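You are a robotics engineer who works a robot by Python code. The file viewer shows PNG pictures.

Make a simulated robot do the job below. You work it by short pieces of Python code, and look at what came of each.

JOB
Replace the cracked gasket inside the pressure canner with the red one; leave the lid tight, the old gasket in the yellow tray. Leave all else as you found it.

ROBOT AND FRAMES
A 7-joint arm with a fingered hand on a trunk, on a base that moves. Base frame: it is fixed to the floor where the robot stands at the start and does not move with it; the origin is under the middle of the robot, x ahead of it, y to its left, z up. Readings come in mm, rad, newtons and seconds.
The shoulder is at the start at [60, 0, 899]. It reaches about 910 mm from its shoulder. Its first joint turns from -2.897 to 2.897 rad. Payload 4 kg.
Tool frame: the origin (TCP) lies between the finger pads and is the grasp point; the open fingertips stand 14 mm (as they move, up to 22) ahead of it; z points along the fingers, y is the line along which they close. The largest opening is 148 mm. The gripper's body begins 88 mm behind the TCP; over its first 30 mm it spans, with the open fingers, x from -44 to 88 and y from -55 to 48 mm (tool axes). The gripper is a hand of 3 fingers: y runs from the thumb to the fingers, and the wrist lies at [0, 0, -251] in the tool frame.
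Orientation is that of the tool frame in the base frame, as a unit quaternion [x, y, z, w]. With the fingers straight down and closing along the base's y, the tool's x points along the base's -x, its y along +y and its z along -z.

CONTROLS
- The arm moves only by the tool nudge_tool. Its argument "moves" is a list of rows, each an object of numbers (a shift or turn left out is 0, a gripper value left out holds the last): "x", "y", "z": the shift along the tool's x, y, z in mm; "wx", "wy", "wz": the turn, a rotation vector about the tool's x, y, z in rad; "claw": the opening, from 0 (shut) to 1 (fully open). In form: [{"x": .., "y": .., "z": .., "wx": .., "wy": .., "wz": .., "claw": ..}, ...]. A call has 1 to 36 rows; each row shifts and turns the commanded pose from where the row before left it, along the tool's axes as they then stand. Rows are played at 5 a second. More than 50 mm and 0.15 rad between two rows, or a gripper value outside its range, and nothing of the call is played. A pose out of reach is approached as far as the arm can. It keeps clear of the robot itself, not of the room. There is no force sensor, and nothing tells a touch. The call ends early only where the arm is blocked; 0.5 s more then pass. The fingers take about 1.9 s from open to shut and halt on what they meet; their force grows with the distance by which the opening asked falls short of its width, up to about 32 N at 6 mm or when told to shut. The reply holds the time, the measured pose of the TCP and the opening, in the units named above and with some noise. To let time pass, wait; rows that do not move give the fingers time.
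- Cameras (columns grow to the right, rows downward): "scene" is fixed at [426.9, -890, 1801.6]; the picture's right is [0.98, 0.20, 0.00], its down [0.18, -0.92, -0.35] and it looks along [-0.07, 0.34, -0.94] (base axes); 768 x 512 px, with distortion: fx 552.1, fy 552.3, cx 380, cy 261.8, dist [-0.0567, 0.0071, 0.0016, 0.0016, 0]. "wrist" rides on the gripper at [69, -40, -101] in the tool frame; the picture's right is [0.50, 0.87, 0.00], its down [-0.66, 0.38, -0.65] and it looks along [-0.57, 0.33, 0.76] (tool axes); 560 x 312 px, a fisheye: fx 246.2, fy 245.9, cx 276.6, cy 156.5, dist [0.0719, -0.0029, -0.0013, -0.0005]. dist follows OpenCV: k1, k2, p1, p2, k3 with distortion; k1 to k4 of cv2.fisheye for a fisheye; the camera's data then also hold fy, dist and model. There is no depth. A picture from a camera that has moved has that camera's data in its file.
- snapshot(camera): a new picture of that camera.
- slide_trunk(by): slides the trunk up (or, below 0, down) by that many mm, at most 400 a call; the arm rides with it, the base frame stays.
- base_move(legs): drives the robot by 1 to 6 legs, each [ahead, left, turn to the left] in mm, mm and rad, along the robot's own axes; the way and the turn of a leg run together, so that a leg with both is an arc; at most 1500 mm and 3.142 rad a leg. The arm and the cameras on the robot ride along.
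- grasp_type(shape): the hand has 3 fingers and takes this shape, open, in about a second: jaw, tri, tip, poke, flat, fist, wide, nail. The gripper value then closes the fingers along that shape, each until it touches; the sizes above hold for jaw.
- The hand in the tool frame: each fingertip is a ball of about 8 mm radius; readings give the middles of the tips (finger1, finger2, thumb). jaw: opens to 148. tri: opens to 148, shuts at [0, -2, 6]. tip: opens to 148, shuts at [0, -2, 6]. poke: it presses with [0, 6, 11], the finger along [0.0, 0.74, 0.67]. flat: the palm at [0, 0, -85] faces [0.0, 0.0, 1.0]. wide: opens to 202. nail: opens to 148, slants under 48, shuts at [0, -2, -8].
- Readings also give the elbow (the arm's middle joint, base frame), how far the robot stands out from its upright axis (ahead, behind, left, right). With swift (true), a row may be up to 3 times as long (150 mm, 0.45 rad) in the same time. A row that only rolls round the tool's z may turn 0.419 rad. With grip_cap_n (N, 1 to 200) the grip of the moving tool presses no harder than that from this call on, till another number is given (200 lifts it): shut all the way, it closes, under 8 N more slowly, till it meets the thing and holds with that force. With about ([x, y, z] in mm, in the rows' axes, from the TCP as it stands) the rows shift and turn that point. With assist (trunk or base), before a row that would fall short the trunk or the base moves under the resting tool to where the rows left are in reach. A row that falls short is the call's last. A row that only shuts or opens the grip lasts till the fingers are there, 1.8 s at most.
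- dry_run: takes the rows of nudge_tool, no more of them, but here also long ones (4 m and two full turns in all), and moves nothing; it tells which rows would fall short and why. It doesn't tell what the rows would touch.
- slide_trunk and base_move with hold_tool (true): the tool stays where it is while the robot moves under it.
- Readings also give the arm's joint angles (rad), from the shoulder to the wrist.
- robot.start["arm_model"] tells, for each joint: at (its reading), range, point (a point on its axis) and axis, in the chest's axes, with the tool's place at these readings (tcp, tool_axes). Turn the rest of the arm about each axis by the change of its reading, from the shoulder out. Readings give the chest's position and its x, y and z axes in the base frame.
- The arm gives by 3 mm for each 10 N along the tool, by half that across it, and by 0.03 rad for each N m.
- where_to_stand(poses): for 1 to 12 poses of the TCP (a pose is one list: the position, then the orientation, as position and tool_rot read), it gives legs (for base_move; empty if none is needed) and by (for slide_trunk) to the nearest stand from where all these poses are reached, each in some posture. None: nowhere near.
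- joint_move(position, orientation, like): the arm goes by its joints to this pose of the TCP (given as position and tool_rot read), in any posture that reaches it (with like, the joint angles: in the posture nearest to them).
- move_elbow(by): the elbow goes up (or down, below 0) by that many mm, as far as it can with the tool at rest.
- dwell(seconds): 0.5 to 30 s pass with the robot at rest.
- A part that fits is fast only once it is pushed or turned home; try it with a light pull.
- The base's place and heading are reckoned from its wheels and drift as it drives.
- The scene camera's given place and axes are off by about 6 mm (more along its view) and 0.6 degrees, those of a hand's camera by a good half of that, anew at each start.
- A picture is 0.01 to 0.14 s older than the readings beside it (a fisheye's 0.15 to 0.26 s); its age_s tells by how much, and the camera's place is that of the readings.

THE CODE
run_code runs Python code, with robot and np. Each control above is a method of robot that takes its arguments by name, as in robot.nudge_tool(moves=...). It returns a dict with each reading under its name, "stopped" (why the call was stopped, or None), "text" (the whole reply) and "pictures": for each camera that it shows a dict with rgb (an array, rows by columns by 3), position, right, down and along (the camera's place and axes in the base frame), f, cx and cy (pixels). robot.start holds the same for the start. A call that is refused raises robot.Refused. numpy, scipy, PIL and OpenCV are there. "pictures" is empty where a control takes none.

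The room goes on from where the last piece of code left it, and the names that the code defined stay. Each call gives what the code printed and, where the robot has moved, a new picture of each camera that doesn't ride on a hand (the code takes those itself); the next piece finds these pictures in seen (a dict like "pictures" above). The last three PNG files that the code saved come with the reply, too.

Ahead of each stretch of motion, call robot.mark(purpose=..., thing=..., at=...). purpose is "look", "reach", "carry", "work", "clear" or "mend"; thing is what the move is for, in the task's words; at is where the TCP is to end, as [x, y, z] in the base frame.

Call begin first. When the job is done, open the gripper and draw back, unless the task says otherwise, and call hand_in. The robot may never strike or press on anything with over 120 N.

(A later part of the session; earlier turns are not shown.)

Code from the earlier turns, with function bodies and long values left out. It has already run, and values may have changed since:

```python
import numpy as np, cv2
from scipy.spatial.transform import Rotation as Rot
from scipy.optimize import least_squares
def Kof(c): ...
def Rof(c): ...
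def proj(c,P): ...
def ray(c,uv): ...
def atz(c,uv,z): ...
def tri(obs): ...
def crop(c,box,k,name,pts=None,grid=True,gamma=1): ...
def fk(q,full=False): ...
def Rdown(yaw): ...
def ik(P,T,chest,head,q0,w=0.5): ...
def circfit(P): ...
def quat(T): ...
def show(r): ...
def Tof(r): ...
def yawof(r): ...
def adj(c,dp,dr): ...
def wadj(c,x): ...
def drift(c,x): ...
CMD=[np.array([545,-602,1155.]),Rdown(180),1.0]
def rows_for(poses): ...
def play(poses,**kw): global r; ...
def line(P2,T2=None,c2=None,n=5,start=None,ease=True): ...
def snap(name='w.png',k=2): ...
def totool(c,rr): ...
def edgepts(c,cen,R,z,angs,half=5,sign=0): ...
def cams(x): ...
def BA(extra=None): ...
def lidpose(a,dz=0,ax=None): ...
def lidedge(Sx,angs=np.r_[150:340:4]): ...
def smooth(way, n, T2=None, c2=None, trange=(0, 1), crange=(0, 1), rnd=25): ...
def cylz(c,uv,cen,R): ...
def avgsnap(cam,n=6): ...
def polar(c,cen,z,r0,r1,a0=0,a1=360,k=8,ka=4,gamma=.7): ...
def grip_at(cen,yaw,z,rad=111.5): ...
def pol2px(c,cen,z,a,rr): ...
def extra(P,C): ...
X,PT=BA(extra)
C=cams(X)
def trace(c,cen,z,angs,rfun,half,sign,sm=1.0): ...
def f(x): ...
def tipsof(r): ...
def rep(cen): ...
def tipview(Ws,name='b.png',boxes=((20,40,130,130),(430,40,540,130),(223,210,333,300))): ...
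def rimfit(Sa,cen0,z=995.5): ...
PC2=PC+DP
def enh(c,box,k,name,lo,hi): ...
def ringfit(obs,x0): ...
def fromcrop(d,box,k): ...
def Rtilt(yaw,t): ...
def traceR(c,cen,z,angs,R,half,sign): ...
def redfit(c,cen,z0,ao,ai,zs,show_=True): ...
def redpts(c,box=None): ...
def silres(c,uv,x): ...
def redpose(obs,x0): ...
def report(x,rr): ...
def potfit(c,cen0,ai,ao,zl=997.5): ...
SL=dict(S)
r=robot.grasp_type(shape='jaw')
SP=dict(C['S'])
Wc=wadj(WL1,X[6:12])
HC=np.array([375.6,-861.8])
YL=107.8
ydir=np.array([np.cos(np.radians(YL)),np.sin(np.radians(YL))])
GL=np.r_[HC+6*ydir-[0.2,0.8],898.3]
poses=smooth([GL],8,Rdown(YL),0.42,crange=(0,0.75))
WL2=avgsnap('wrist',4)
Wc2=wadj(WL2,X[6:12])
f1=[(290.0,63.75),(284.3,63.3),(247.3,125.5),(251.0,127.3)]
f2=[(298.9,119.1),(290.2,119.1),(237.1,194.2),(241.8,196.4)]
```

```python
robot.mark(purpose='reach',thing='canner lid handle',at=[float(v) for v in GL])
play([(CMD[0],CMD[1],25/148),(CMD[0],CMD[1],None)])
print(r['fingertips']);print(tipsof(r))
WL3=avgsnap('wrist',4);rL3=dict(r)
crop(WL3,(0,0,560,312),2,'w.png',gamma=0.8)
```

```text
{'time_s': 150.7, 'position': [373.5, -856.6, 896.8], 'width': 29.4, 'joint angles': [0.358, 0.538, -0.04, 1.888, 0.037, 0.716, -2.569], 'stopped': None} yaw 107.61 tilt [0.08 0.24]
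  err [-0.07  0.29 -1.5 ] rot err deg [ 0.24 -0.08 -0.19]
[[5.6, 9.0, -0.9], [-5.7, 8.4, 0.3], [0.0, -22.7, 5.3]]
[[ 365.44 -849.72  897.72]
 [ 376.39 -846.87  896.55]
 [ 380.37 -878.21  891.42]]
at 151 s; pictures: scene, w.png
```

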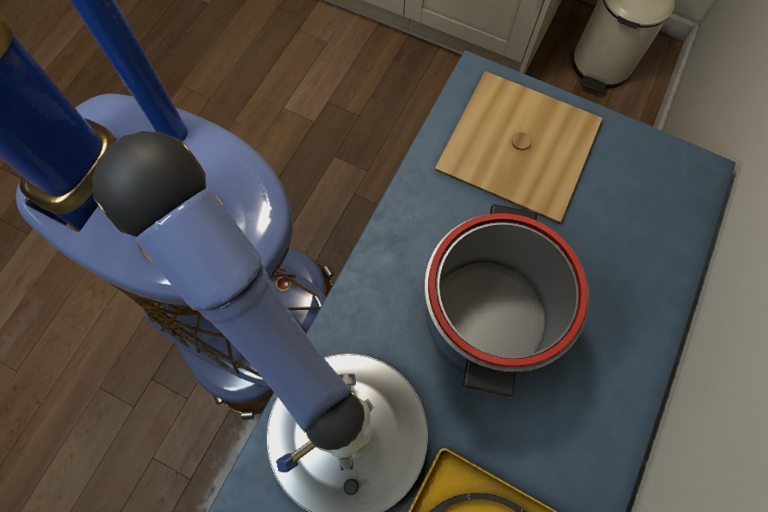

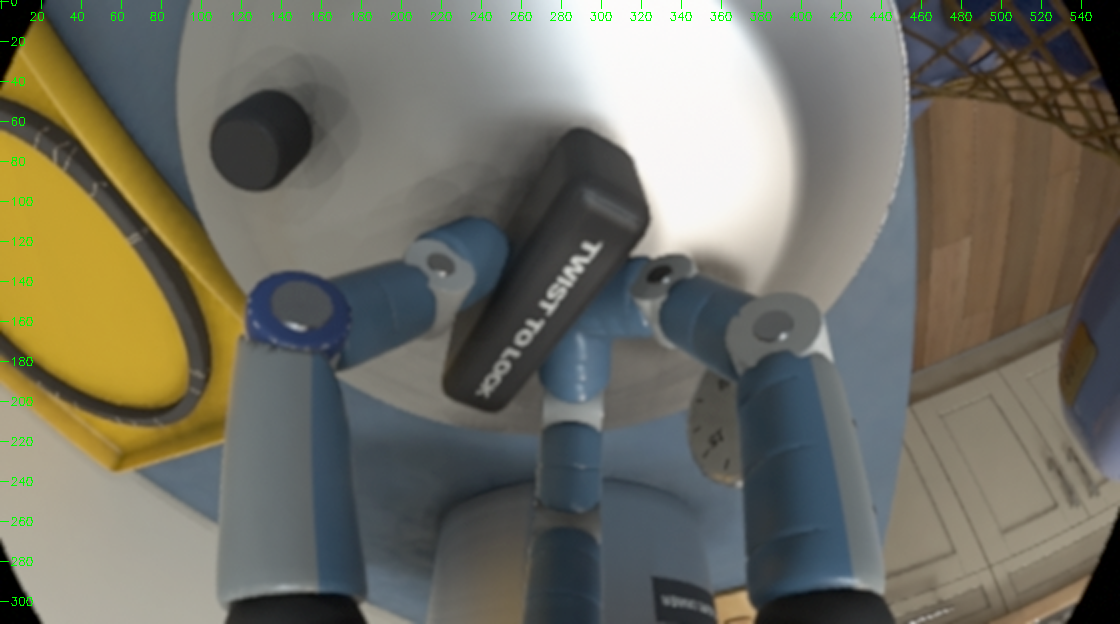

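```python
LCt=Tof(r).T@(np.array([375.6,-862.0,r['position'][2]])-r['position']);print('lid axis in tool',LCt)
ZC=r['position'][2]  # TCP z with the lid on the counter
PAX=np.array([581.8,-607.1])
def lidat(cen,yaw,z,T=None):
    T=Rdown(yaw) if T is None else T
    return np.r_[cen,z]-T@np.r_[LCt[:2],0],T
HOV,TH=lidat(PAX,125,1099)
poses=smooth([[374.5,-855.5,985],[392,-835,1122],[545,-650,1122],HOV],24,TH,None,trange=(0.25,0.95),rnd=35)
poses.append((poses[-1][0],poses[-1][1],None))
rows,end=rows_for(poses)
for p_,row in zip(poses,rows): print(p_[0].round(1), round(np.linalg.norm([row.get(k,0) for k in 'xyz']),1),'gap to pot',(np.hypot(*((p_[0]+p_[1]@LCt)[:2]-PAX))-263).round(0),'skirt z',(p_[0][2]-82).round(0))
print(robot.dry_run(moves=rows)['text'])
```

```text
lid axis in tool [-0.37 -5.78 -0.02]
[ 373.6 -856.8  905.8] 7.5 gap to pot 65.0 skirt z 824.0
[ 373.8 -856.6  917.1] 11.3 gap to pot 65.0 skirt z 835.0
[ 373.9 -856.4  931.9] 14.7 gap to pot 64.0 skirt z 850.0
[ 374.1 -856.1  949.7] 17.8 gap to pot 64.0 skirt z 868.0
[ 374.7 -855.3  970.2] 20.6 gap to pot 63.0 skirt z 888.0
[ 376.1 -853.6  993. ] 22.9 gap to pot 61.0 skirt z 911.0
[ 378.7 -850.6 1017.7] 25.0 gap to pot 57.0 skirt z 936.0
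[ 382.  -846.7 1044. ] 26.8 gap to pot 52.0 skirt z 962.0
[ 385.6 -842.5 1071.7] 28.2 gap to pot 46.0 skirt z 990.0
[ 389.9 -837.5 1099.1] 28.2 gap to pot 39.0 skirt z 1017.0
[ 399.7 -825.6 1116.7] 23.4 gap to pot 24.0 skirt z 1035.0
[ 416.2 -805.7 1122. ] 26.4 gap to pot -2.0 skirt z 1040.0
[ 435.5 -782.4 1122. ] 30.2 gap to pot -32.0 skirt z 1040.0
[ 454.5 -759.4 1122. ] 29.9 gap to pot -62.0 skirt z 1040.0
[ 473.1 -736.9 1122. ] 29.2 gap to pot -92.0 skirt z 1040.0
[ 491.1 -715.2 1122. ] 28.2 gap to pot -120.0 skirt z 1040.0
[ 508.2 -694.5 1122. ] 26.8 gap to pot -147.0 skirt z 1040.0
[ 524.1 -675.2 1122. ] 25.1 gap to pot -172.0 skirt z 1040.0
[ 538.3 -657.5 1120.3] 22.7 gap to pot -195.0 skirt z 1038.0
[ 550.4 -641.8 1116.4] 20.2 gap to pot -215.0 skirt z 1034.0
[ 560.3 -628.1 1111.3] 17.6 gap to pot -232.0 skirt z 1029.0
[ 568.2 -616.9 1105.9] 14.7 gap to pot -245.0 skirt z 1024.0
[ 574.2 -608.3 1101.8] 11.3 gap to pot -256.0 skirt z 1020.0
[ 578.2 -602.6 1099. ] 7.5 gap to pot -263.0 skirt z 1017.0
[ 578.2 -602.6 1099. ] 0.0 gap to pot -263.0 skirt z 1017.0
every row is in reach
fingertips at the last pose, as now bent (base frame): [[568.0, -598.0, 1098.0], [578.0, -591.0, 1098.0], [591.0, -621.0, 1093.0]]
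at 151 s; pictures: scene
```

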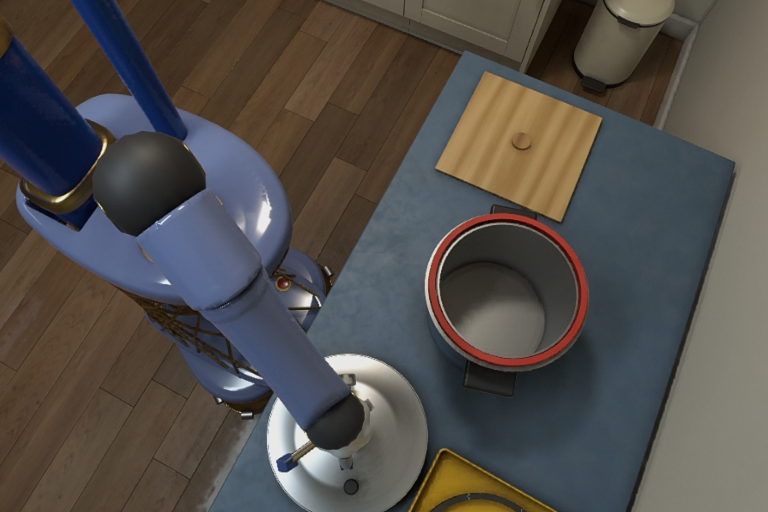

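```python
Sx=avgsnap('scene',6);SG=dict(C['S']);SG['rgb']=Sx['rgb']
HOV,TH=lidat(PAX,125,1106)
poses=smooth([[374.5,-855.5,985],[392,-835,1124],[545,-650,1124],HOV],24,TH,None,trange=(0.25,0.95),rnd=35)
poses.append((poses[-1][0],poses[-1][1],None))
robot.mark(purpose='carry',thing='canner lid',at=[float(v) for v in HOV])
play(poses)
print(r['fingertips'])
WL4=avgsnap('wrist',4);rL4=dict(r)
crop(WL4,(0,0,560,312),2,'w.png',gamma=0.8)
Sx=avgsnap('scene',8);SH=dict(C['S']);SH['rgb']=Sx['rgb']
crop(SH,(410,170,630,410),4,'s1.png',gamma=0.8)
```

```text
{'time_s': 156.0, 'position': [577.7, -602.2, 1105.6], 'width': 24.6, 'joint angles': [-0.168, 0.644, 0.14, 1.009, -0.086, 1.494, -2.166], 'stopped': None} yaw 125.17 tilt [-0.11 -0.03]
  err [-0.48  0.37 -0.4 ] rot err deg [-0.03  0.11  0.17]
[[18.0, 10.4, 5.7], [-17.3, 9.6, 6.9], [0.4, -19.4, 6.7]]
at 156 s; pictures: scene, w.png, s1.png
```

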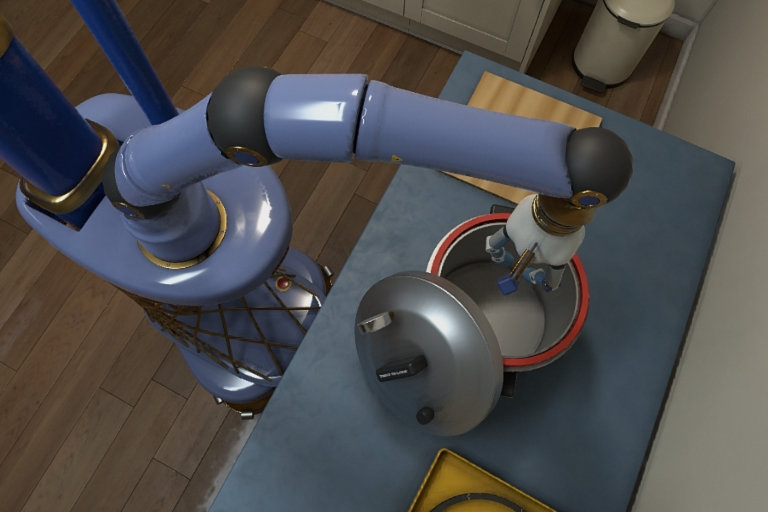

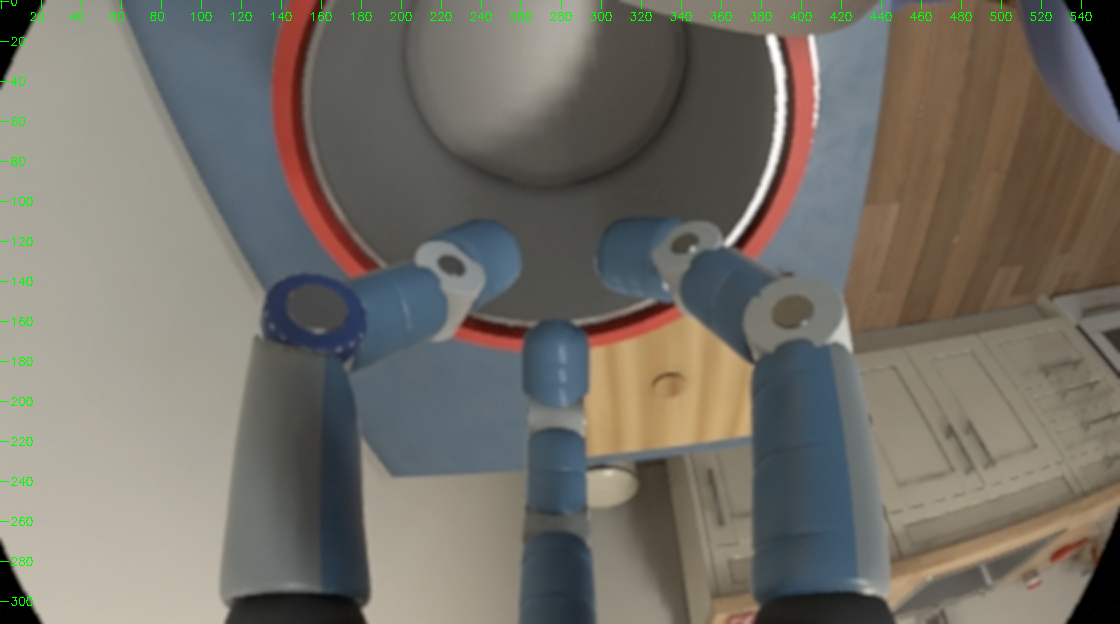

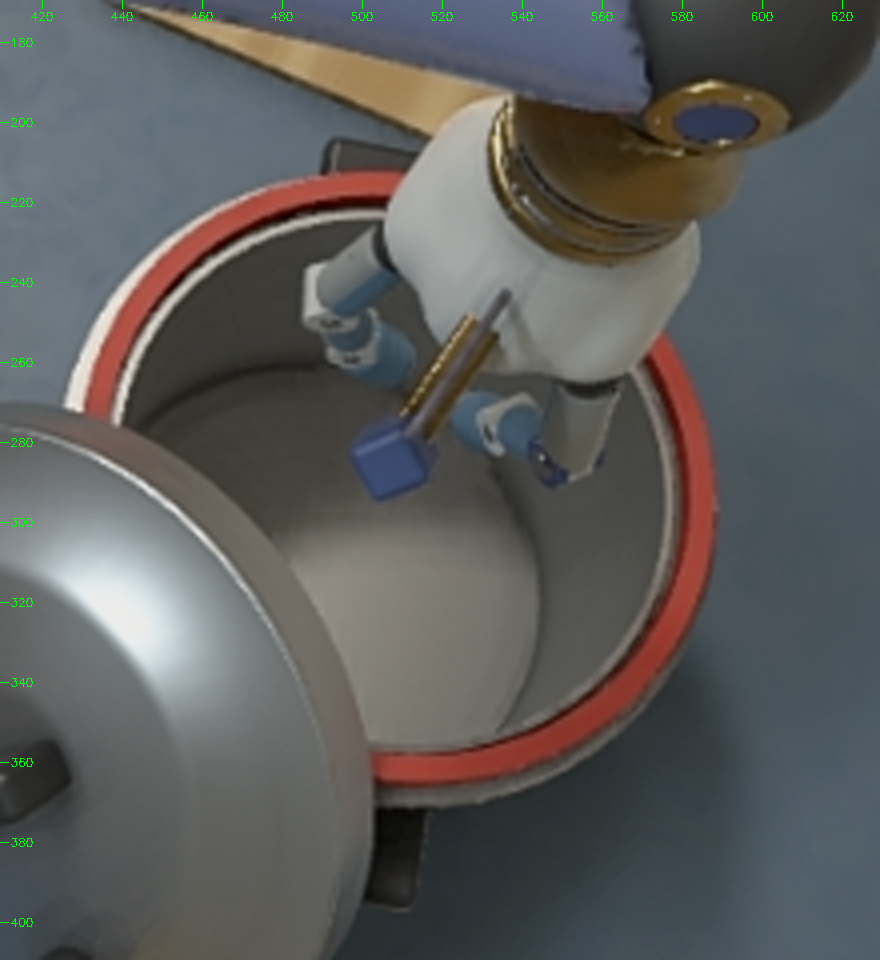

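```python
Sx2=avgsnap('scene',8);SH2=dict(C['S']);SH2['rgb']=Sx2['rgb']
print(np.abs(SH2['rgb'].astype(float)-SH['rgb']).max(), robot.snapshot(camera='scene')['time_s'] if 'time_s' in robot.snapshot(camera='scene') else None)
crop(SH2,(340,250,530,450),6,'s1.png',gamma=0.7)
crop(SH2,(200,150,700,512),2,'s0.png',gamma=0.8)
crop(WL4,(270,0,480,80),6,'w1.png',gamma=0.7)
print(potfit(SH2,PC2,np.r_[-90:30:4,130:185:4],np.r_[160:185:3,290:345:4]))
```

```text
2.0 None
(array([ 581.39, -607.47,  996.66,  128.11]), np.float64(0.14514275879163563))
at 156 s; pictures: s1.png, s0.png, w1.png
```

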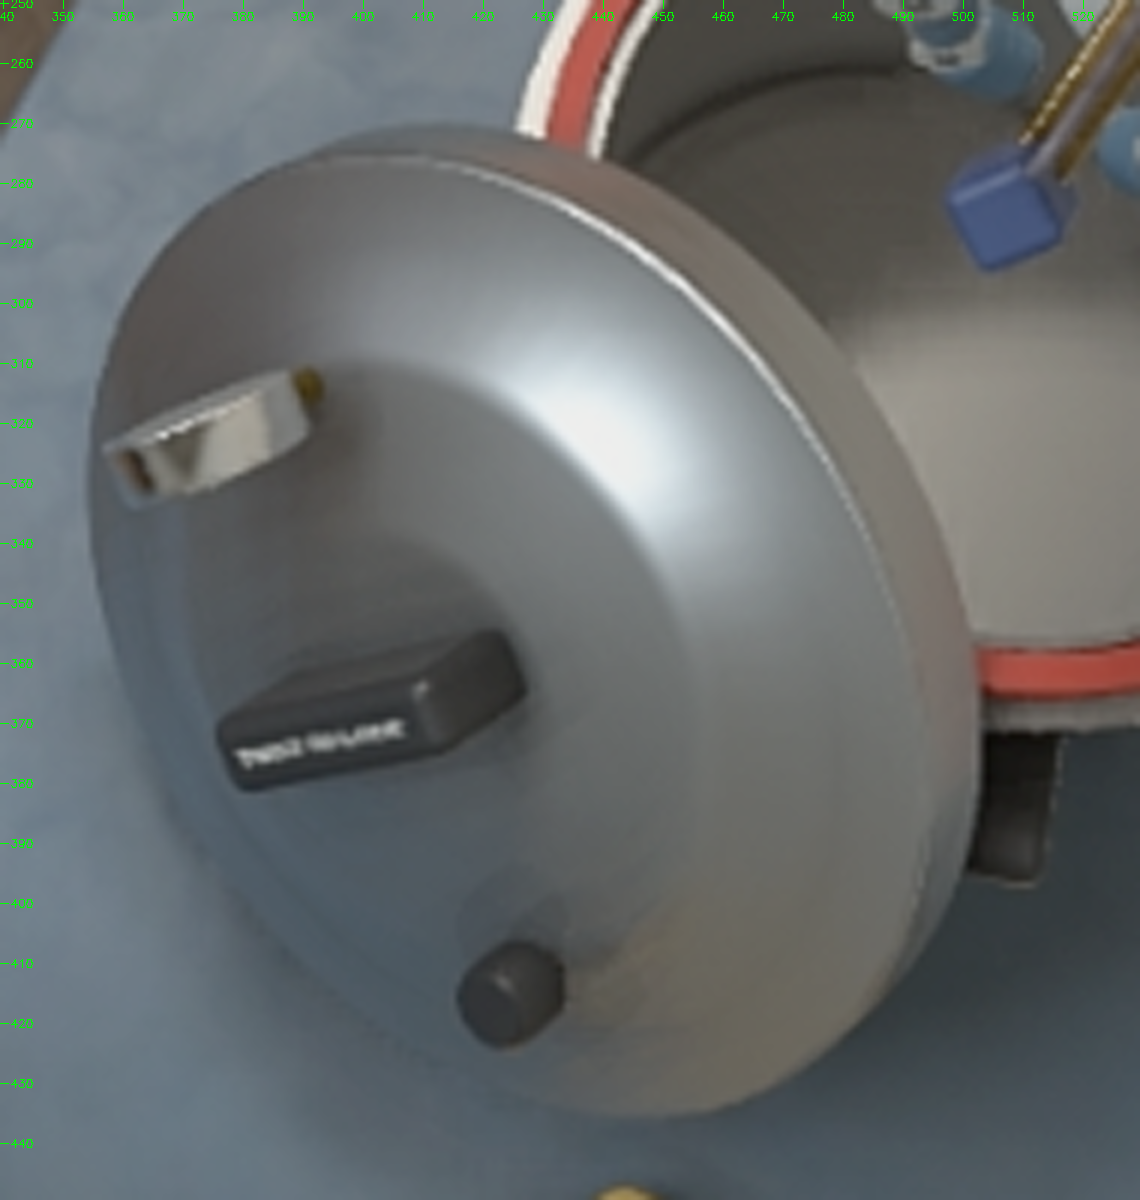

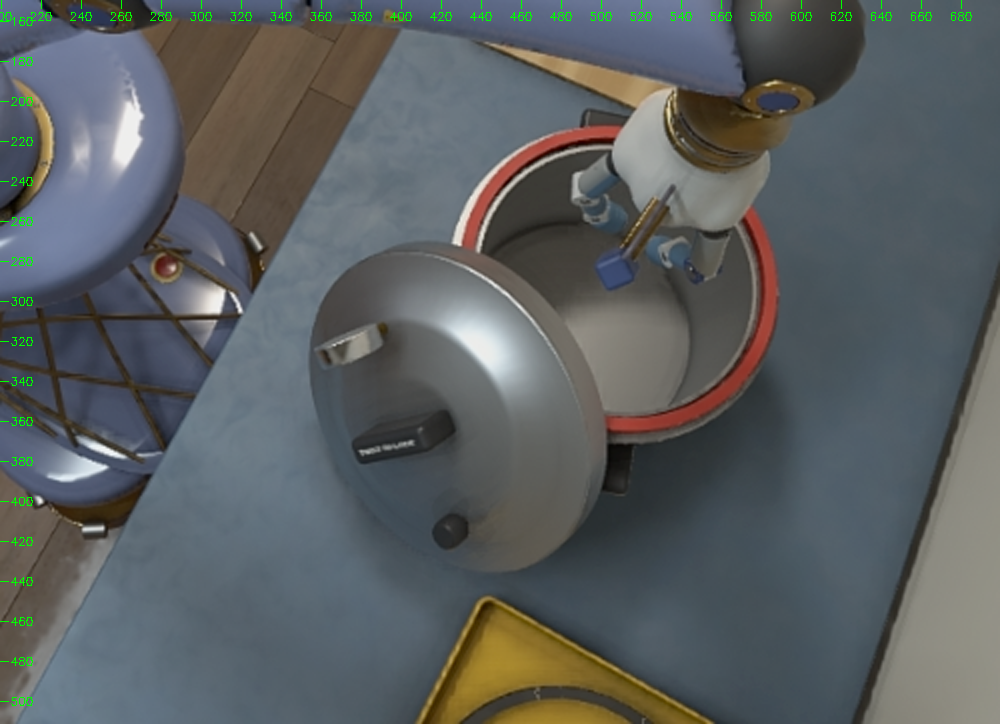

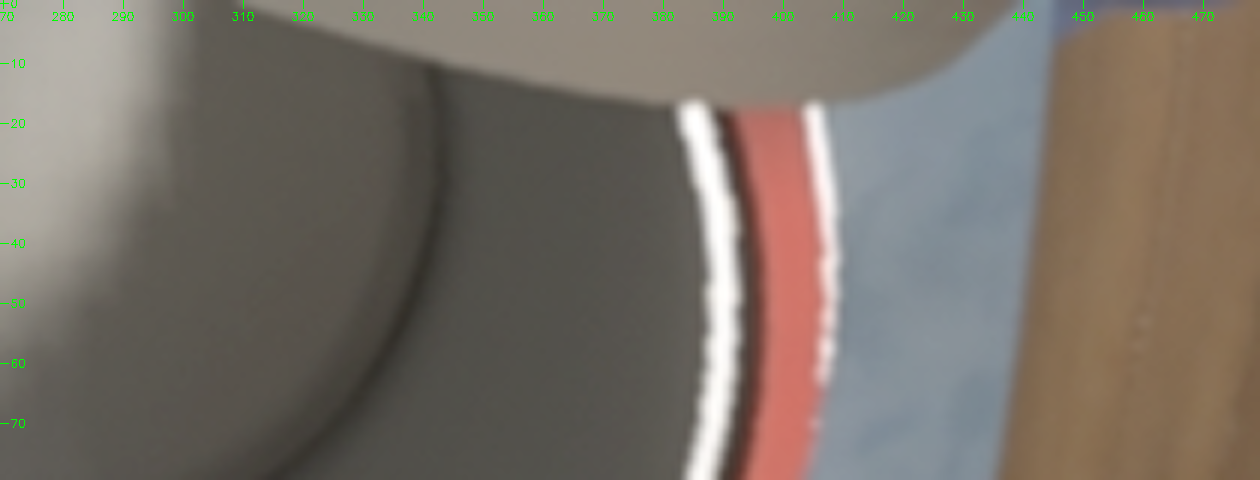

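```python
crop(Wc2,(85,30,175,110),8,'w1.png',gamma=0.6)
crop(Wc,(145,10,205,65),10,'w2.png',gamma=0.6)
crop(SL,(290,360,410,505),7,'s1.png',gamma=1.0)
```

```text
at 156 s; pictures: w1.png, w2.png, s1.png
```

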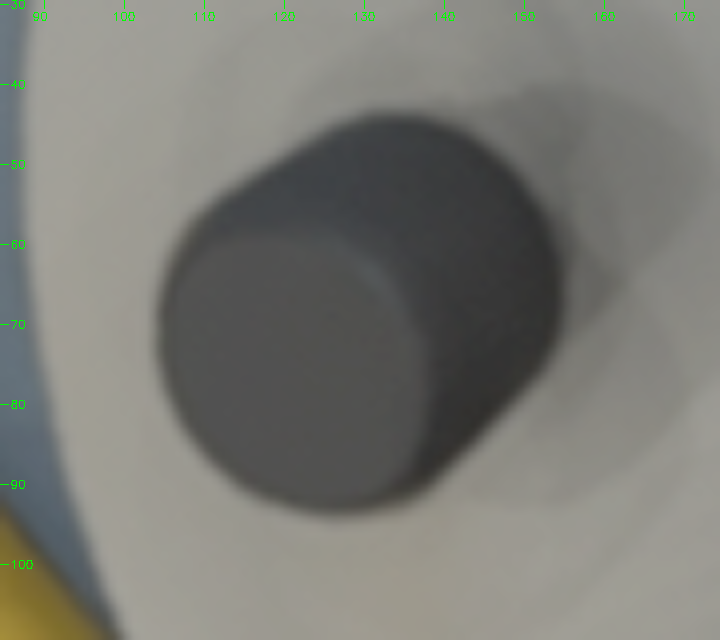

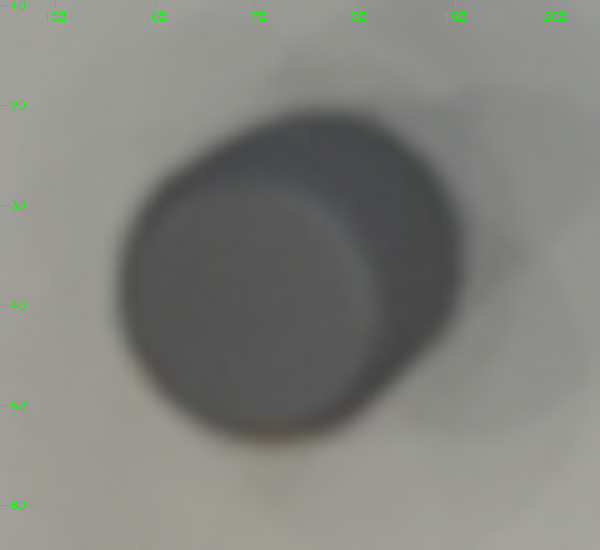

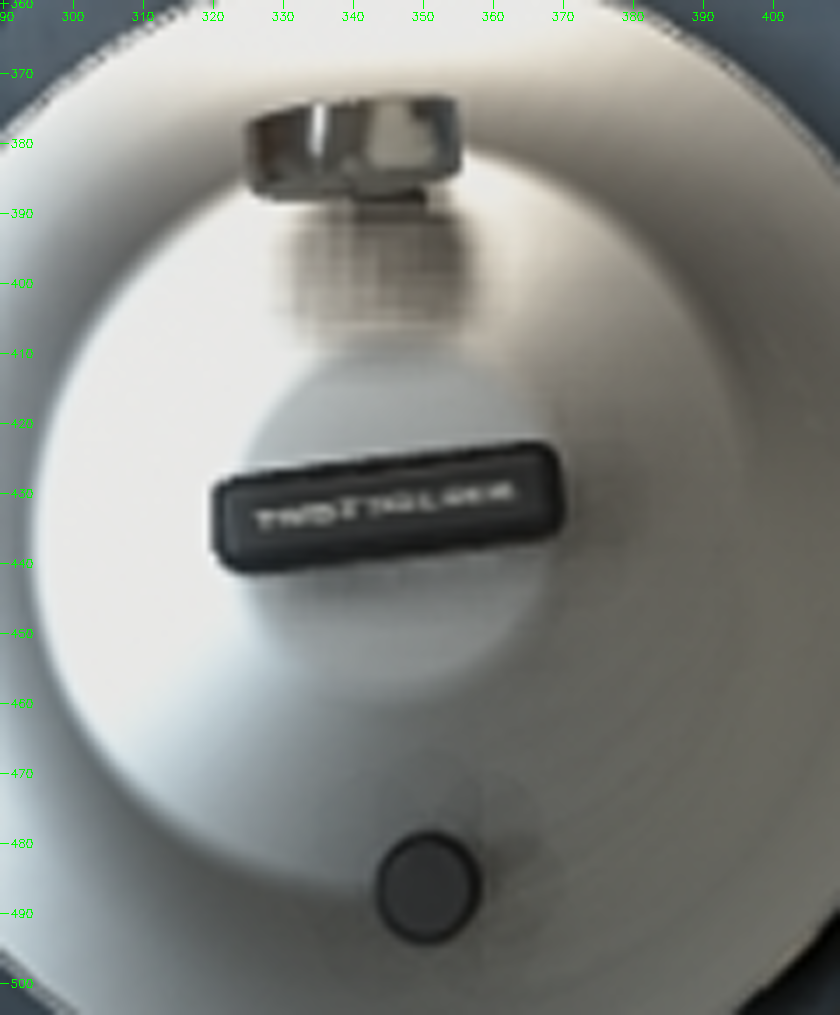

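```python
pw,e=tri([(Wc2,(121.0,75.8)),(Wc,(169.0,40.0)),(SL,(350.6,486.5))]);print(pw,e)
RL0=Rot.from_euler('z',17.8,degrees=True).as_matrix();OL0=np.array([375.3,-862.3,815.])
tol=lambda p:(np.array(p)-OL0)@RL0
MW=tol(pw);MT=tol(atz(SL,[326.1,433.8],907)[0]);MK=tol(atz(SL,[363.1,429.8],907)[0]);print(MW,MT,MK)
px=lambda x,y:(340+x/6-.5,250+y/6-.5)
feat=[(MT,px(236,759)),(MK,px(404,727)),(MW,px(492,1005))]
top=[px(*p) for p in [(330,156),(400,159),(480,176),(560,205),(640,252),(700,302),(760,365),(820,445),(870,540),(903,630),(920,720),(926,810),(918,880)]]
bot=[px(*p) for p in [(450,124),(520,135),(600,160),(680,202),(750,252),(830,332),(900,432),(950,545),(975,650),(982,740),(975,830)]]
sil=[px(*p) for p in [(250,172),(180,228),(130,305),(97,400),(87,500),(97,600),(125,690),(760,1098),(660,1118),(570,1105),(830,1060)]]
wbot=[(270+x/6-.5,y/6-.5) for x,y in [(300,20),(430,60),(560,88),(680,103),(830,104),(920,85),(980,45)]]
Wc4=wadj(WL4,X[6:12])
aa=np.radians(np.arange(0,360,.25))
def ring(R_,z): return np.c_[R_*np.cos(aa),R_*np.sin(aa),np.full(len(aa),z)]
def dmin(c,Pts,uv):
    q=proj(c,Pts);uv=np.array(uv);D=np.linalg.norm(uv[:,None]-q[None],axis=2);i=D.argmin(1)
    t=q[(i+1)%len(q)]-q[i-1];t/=np.linalg.norm(t,axis=1)[:,None];d=uv-q[i];return d[:,0]*t[:,1]-d[:,1]*t[:,0]
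def lidres(x,free=False):
    R=Rot.from_rotvec(x[3:6]).as_matrix();f=lambda P:np.atleast_2d(P)@R.T+x[:3]
    Rr,h=(x[6],x[7])
    res=[(proj(SH2,f(m))[0]-uv)*1.5 for m,uv in feat]
    res+=[dmin(SH2,f(ring(Rr-.7,h)),top),dmin(SH2,f(ring(Rr,0)),bot),dmin(SH2,f(ring(Rr,h-1)),sil),.5*dmin(Wc4,f(ring(Rr,0)),wbot)]
    res+=[[(f(ring(Rr,0))[:,2].min()-815)*.3,(Rr-134.5)*1,(h-29)*.2]]
    return np.concatenate(res)
R0=Rot.from_rotvec(np.radians(45)*np.array([.6,-.8,0]))*Rot.from_euler('z',25,degrees=True)
o=least_squares(lidres,np.r_[480,-720,910,R0.as_rotvec(),134.5,29],x_scale=[1,1,1,.01,.01,.01,1,1],diff_step=1e-4)
print(o.x,np.round(o.fun,1))
RLid=Rot.from_rotvec(o.x[3:6]).as_matrix();OLid=o.x[:3];print(RLid,'tilt',np.degrees(np.arccos(RLid[2,2])),'az of normal',np.degrees(np.arctan2(RLid[1,2],RLid[0,2])))
fL=lambda P:np.atleast_2d(P)@RLid.T+OLid
box=np.array([[sx*38,sy*10,z] for sx in(-1,1) for sy in(-1,1) for z in(59,92)])
pts=np.r_[proj(SH2,fL(ring(o.x[6],0)[::8])),proj(SH2,fL(ring(o.x[6],o.x[7])[::8])),proj(SH2,fL(box)),proj(SH2,fL([MT,MK,MW]))]
crop(SH2,(340,250,530,450),6,'s1.png',pts=pts,gamma=0.7)
print('handle top',fL([0,0,92]),'lowest',fL(ring(134.5,0))[fL(ring(134.5,0))[:,2].argmin()],'highest',fL(ring(134.5,0))[fL(ring(134.5,0))[:,2].argmax()])
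```

```text
[ 400.32 -940.44  891.61] [array([0.12, 0.67]), array([ 0.26, -0.26]), array([0.01, 0.18])]
[ -0.07 -82.05  76.61] [-29.59   0.39  92.  ] [28.76 -0.14 92.  ]
[ 480.66 -713.    924.55    0.55   -0.78    0.46  134.75   28.62] [ 1.   1.6 -1.5  0.4 -0.5  3.4 -0.7  0.1  0.4 -0.1 -0.3 -0.2 -0.2 -0.4 -0.2 -0.2  0.1 -0.2 -0.4  0.3  0.6  0.5  0.4  0.1 -0.2 -0.2  0.1  0.5  0.5 -0.1 -1.3
 -0.2  0.6  0.4 -0.1 -0.6 -0.4 -1.2 -0.8  0.2 -2.   0.9  0.7  0.8  1.1  1.1  0.7  0.4  0.1  0.2 -0.1]
[[ 0.63 -0.57 -0.53]
 [ 0.18  0.77 -0.61]
 [ 0.76  0.29  0.59]] tilt 54.102856236126954 az of normal -130.70689112940866
handle top [[ 432.05 -769.5   978.49]] lowest [ 429.35 -772.89  815.59] highest [ 531.97 -653.12 1033.5 ]
at 156 s; pictures: s1.png
```

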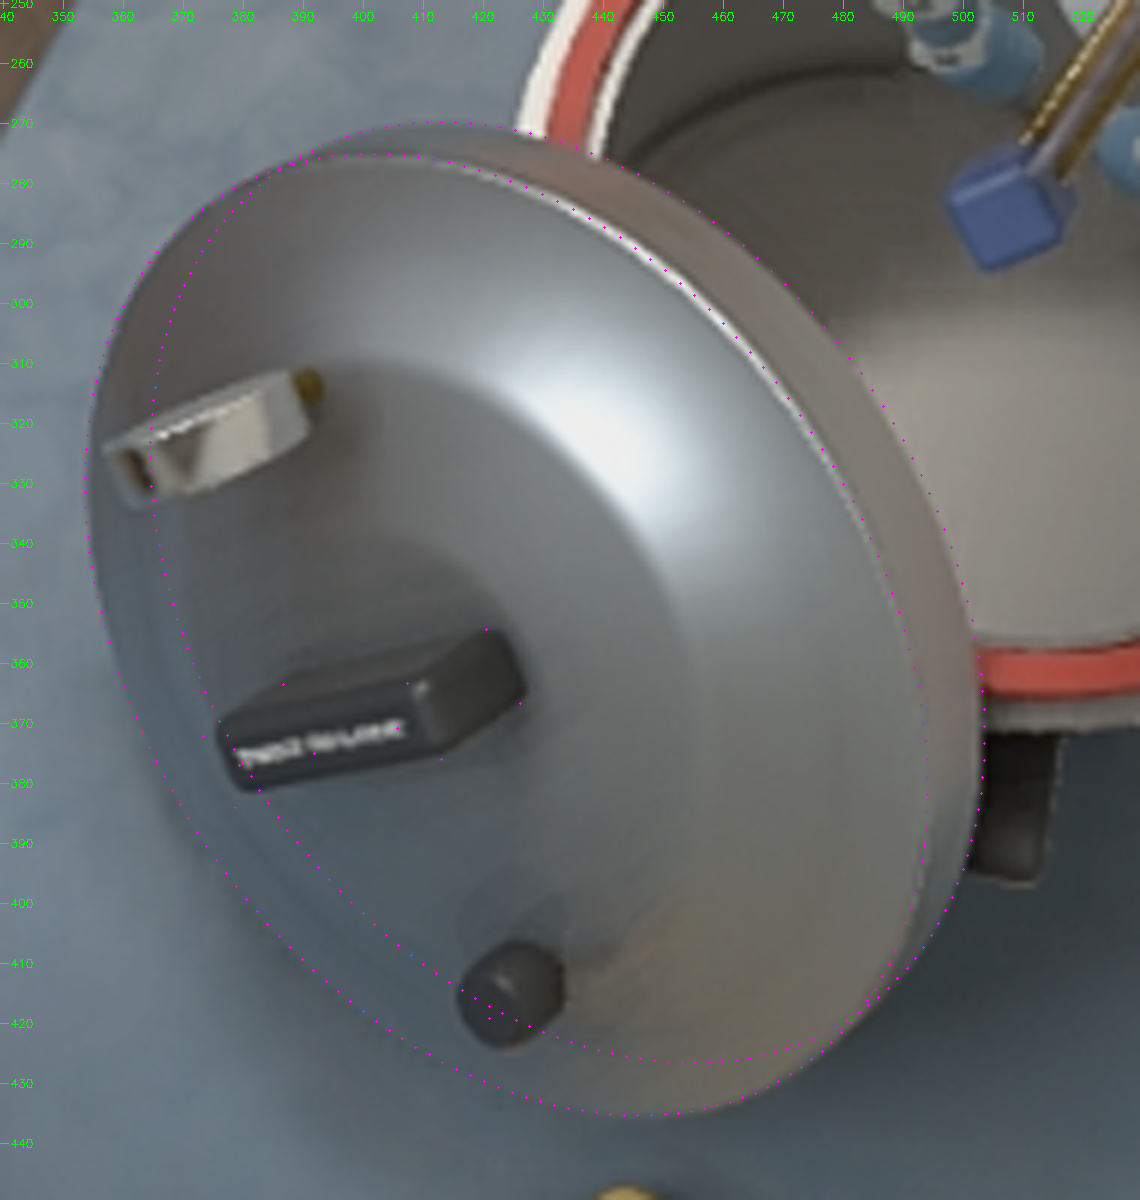

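```python
PCs=np.array([581.4,-607.5])
def clear_pot(O,R):
    # distance of lid skirt/ceiling samples from pot rim, gasket, handle
    Ls=np.concatenate([ring(132.5,z)[::6] for z in (0,10,20,28)])@R.T+O
    rad=np.hypot(*(Ls[:,:2]-PCs).T)
    dg=np.hypot(np.maximum(0,np.abs(rad-117)-5),np.maximum(0,Ls[:,2]-1002))
    dp=np.hypot(np.maximum(0,np.abs(rad-117)-11),np.maximum(0,Ls[:,2]-994))
    dh=np.linalg.norm(np.maximum(0,np.abs(Ls-[578,-755,950])-[38,28,8]),axis=1)
    return dg.min().round(1),dp.min().round(1),dh.min().round(1),(Ls[:,2].min()-815).round(1)
print(clear_pot(OLid,RLid))
G=np.r_[ring(122,1002)[::4]+np.r_[PCs,0]];Gl=(G-OLid)@RLid;i=Gl[:,2].argmax();print('gasket deepest in lid',Gl[i],np.hypot(*Gl[i,:2]))
G=np.r_[ring(128,993.6)[::4]+np.r_[PCs,0]];Gl=(G-OLid)@RLid;i=Gl[:,2].argmax();print('rim deepest in lid',Gl[i],np.hypot(*Gl[i,:2]))
print('handle corners',atz(SP,[[462.5,386],[512.5,396.3]],955))
d=np.abs(SH2['rgb'].astype(int)-SP['rgb'].astype(int)).max(2)
a=np.dstack([SH2['rgb'][...,0],SP['rgb'][...,0],SP['rgb'][...,0]])
cc=dict(SH2);cc['rgb']=a;crop(cc,(410,195,600,405),5,'s2.png')
# IK for the grasp
TG=np.c_[RLid[:,1],RLid[:,0],-RLid[:,2]];print(np.linalg.det(TG))
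PG=fL([-12,0,78])[0];print(PG)
chest=np.array(r['chest position']);hd=r['robot x, y, heading'][2]
q=np.array(r['joint angles'])
wv=Rot.from_matrix(TG@CMD[1].T).as_rotvec();print(np.degrees(wv),np.degrees(np.linalg.norm(wv)))
PRE2=PG+62*RLid[:,2]
poses=smooth([[470,-730,1130],PG+115*RLid[:,2]+[0,0,25],PRE2],22,TG,0.52,trange=(0.0,0.92),crange=(0.2,0.8),rnd=35)
for p_ in poses:
    q,e=ik(p_[0],p_[1],chest,hd,q);print(p_[0].round(0),q,round(e,2))
rows,end=rows_for(poses);print(robot.dry_run(moves=rows)['text'])
```

```text
(np.float64(0.6), np.float64(3.5), np.float64(0.0), np.float64(2.2))
gasket deepest in lid [74.05 20.9  26.23] 76.9430468650416
rim deepest in lid [64.4  17.24 26.16] 66.66584762794565
handle corners [[ 540.11 -763.22  955.  ]
 [ 617.17 -764.    955.  ]]
1.0
[ 431.91 -763.09  961.2 ]
[ 60.07   8.03 -88.63] 107.36938485994048
[ 574. -607. 1107.] [-0.14  0.63  0.14  1.03 -0.05  1.49 -2.14] 0.0
[ 568. -615. 1108.] [-0.11  0.61  0.14  1.06 -0.01  1.49 -2.12] 0.0
[ 560. -624. 1110.] [-0.07  0.59  0.14  1.1   0.04  1.48 -2.1 ] 0.0
[ 550. -636. 1112.] [-0.02  0.56  0.13  1.14  0.1   1.47 -2.08] 0.0
[ 538. -650. 1115.] [ 0.03  0.53  0.13  1.19  0.15  1.47 -2.07] 0.0
[ 525. -665. 1118.] [ 0.09  0.5   0.12  1.24  0.22  1.46 -2.06] 0.0
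[ 512. -681. 1121.] [ 0.15  0.47  0.11  1.28  0.28  1.47 -2.05] 0.0
[ 497. -698. 1124.] [ 0.21  0.45  0.09  1.33  0.34  1.47 -2.05] 0.0
[ 481. -716. 1126.] [ 0.28  0.43  0.07  1.37  0.41  1.48 -2.05] 0.0
[ 466. -734. 1123.] [ 0.34  0.41  0.05  1.42  0.47  1.48 -2.05] 0.0
[ 450. -750. 1115.] [ 0.4   0.4   0.03  1.48  0.52  1.48 -2.06] 0.0
[ 435. -766. 1103.] [ 0.45  0.41  0.    1.54  0.58  1.46 -2.07] 0.0
[ 420. -782. 1092.] [ 0.51  0.41 -0.02  1.59  0.63  1.46 -2.08] 0.0
[ 406. -798. 1080.] [ 0.56  0.43 -0.04  1.63  0.67  1.46 -2.09] 0.0
[ 392. -812. 1069.] [ 0.61  0.45 -0.06  1.67  0.71  1.46 -2.1 ] 0.0
[ 382. -822. 1058.] [ 0.65  0.47 -0.08  1.7   0.76  1.45 -2.1 ] 0.0
[ 380. -824. 1045.] [ 0.67  0.48 -0.09  1.74  0.8   1.43 -2.09] 0.0
[ 382. -821. 1033.] [ 0.67  0.5  -0.09  1.79  0.85  1.4  -2.08] 0.0
[ 388. -815. 1021.] [ 0.67  0.51 -0.08  1.83  0.91  1.36 -2.07] 0.0
[ 393. -809. 1010.] [ 0.67  0.52 -0.08  1.87  0.95  1.33 -2.06] 0.0
[ 397. -804. 1003.] [ 0.67  0.53 -0.07  1.89  0.97  1.3  -2.07] 0.0
[ 399. -801.  998.] [ 0.66  0.54 -0.07  1.89  0.98  1.29 -2.08] 0.0
every row is in reach
fingertips at the last pose, as now bent (base frame): [[398.0, -782.0, 1006.0], [418.0, -808.0, 995.0], [390.0, -801.0, 978.0]]
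at 156 s; pictures: scene, s2.png
```

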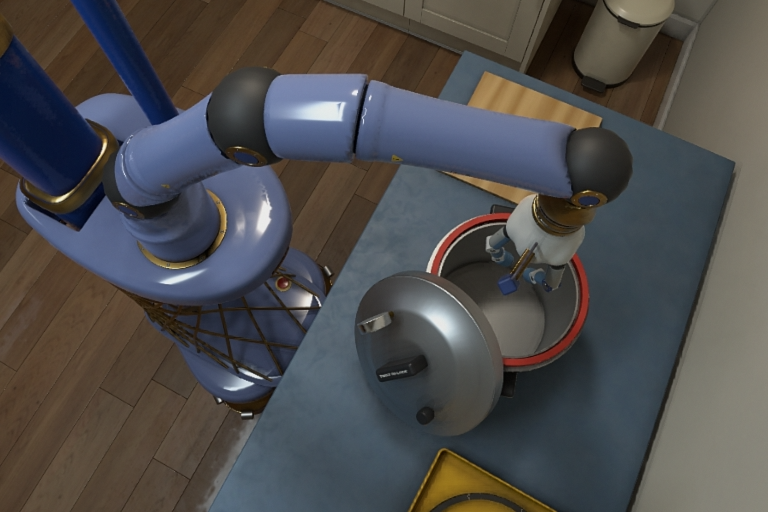

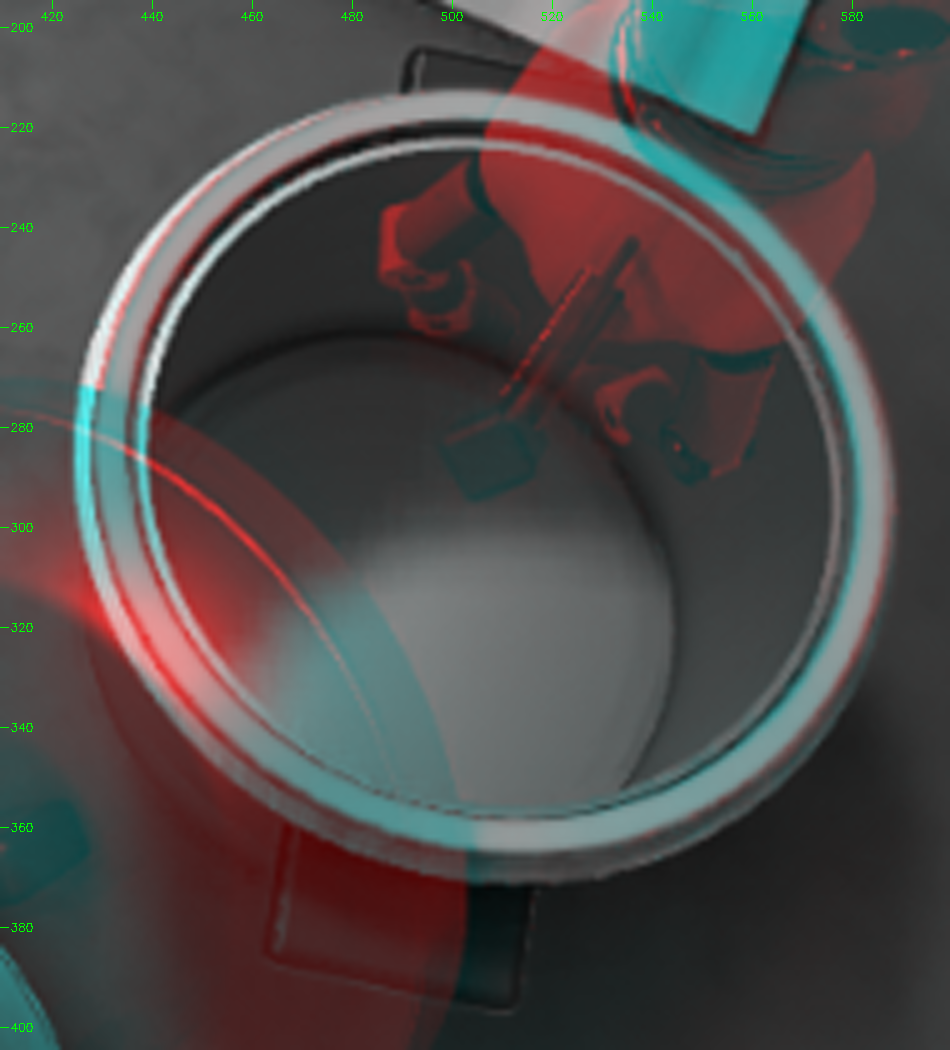

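```python
def lidsamples(O,R):
    L=[ring(134.5,0)[::24],ring(134.5,29)[::24],ring(110,41)[::24],ring(82,52)[::36],ring(40,59)[::60]]
    L.append(np.array([[x,y,92] for x in np.arange(-38,39,9.5) for y in(-10,10)]))
    t=np.radians(np.arange(0,360,20));L+= [np.c_[24*np.cos(t),np.full(18,y),91+24*np.sin(t)] for y in(68,90)]
    L.append(np.c_[12*np.cos(t),-82+12*np.sin(t),np.full(18,77)])
    return np.concatenate(L)@R.T+O
def handpts(c):
    rr_=(c*148+16)/2;out=[]
    for a in np.radians([30,150,270]):
        for rad,z in((rr_,6),(rr_+12,-14),(rr_*.6+38,-40),(45,-88)): out.append([rad*np.cos(a),rad*np.sin(a),z])
    out+=[[69,-40,-101],[0,0,-88]];return np.array(out)
LS=lidsamples(OLid,RLid)
print([int(np.linalg.norm((handpts(p_[2])@p_[1].T+p_[0])[:,None]-LS[None],axis=2).min()) for p_ in poses])
poses.append((poses[-1][0],poses[-1][1],None))
robot.mark(purpose='mend',thing='canner lid handle (lid slipped out and leans on the pot)',at=[float(v) for v in PRE2])
play(poses)
WM1=avgsnap('wrist',4);rM1=dict(r);Wm1=wadj(WM1,X[6:12])
pts=np.r_[proj(Wm1,fL(ring(134.5,28.6)[::8])),proj(Wm1,fL(box)),proj(Wm1,fL([MT,MK,MW]))]
crop(WM1,(0,0,560,312),2,'w.png',pts=pts,gamma=0.8)
```

```text
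[83, 80, 75, 66, 59, 56, 62, 75, 83, 93, 84, 79, 84, 81, 82, 82, 76, 65, 53, 44, 38, 34]
{'time_s': 160.6, 'position': [398.5, -801.4, 996.2], 'width': 77.1, 'joint angles': [0.674, 0.545, -0.054, 1.888, 0.97, 1.288, -2.073], 'stopped': None} yaw 16.37 tilt [30.02 35.35]
  err [-0.66 -0.24 -1.35] rot err deg [0.04 0.13 0.28]
at 161 s; pictures: scene, w.png
```

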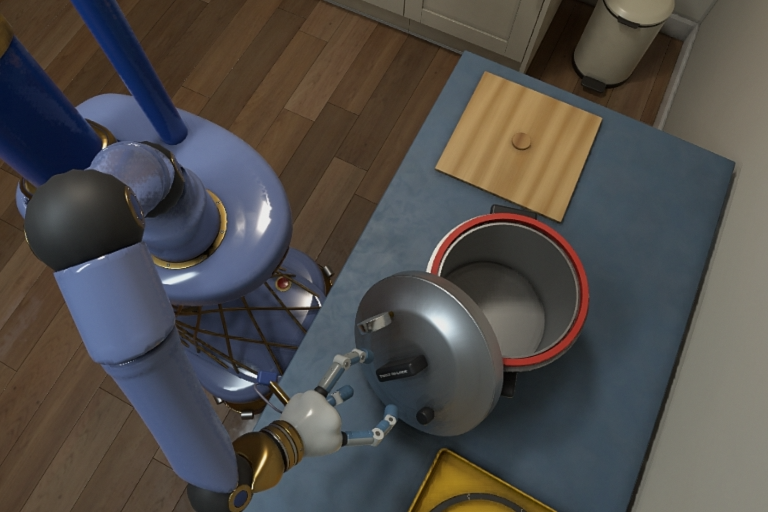

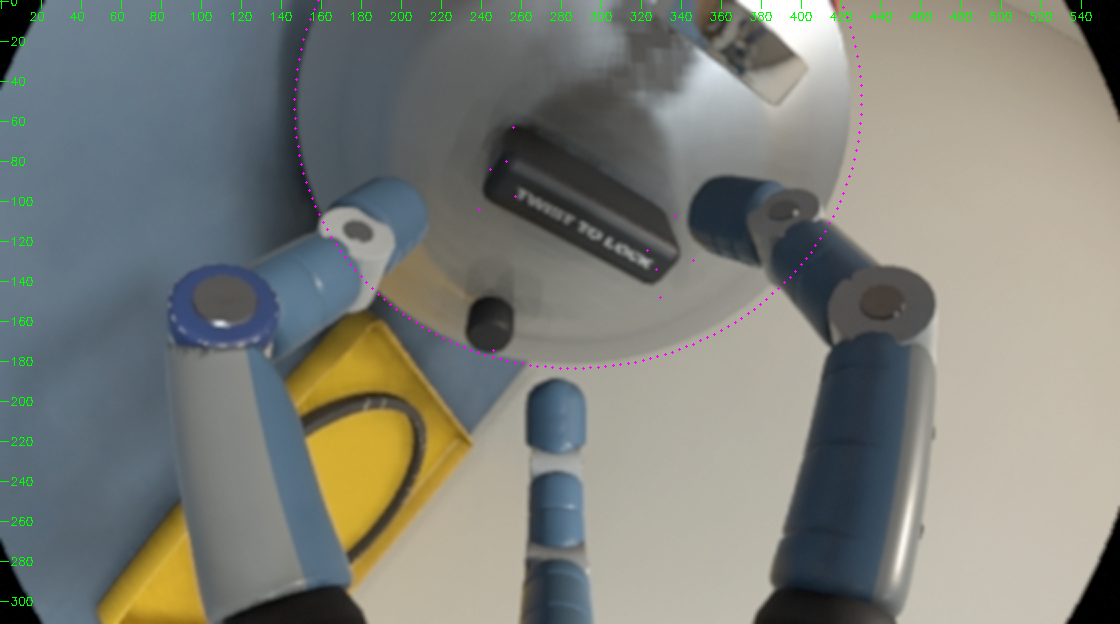

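```python
crop(Wm1,(225,50,355,185),8,'w1.png',gamma=0.6)
crop(Wm1,(135,0,440,195),4,'w2.png',gamma=0.8)
```

```text
at 161 s; pictures: w1.png, w2.png
```

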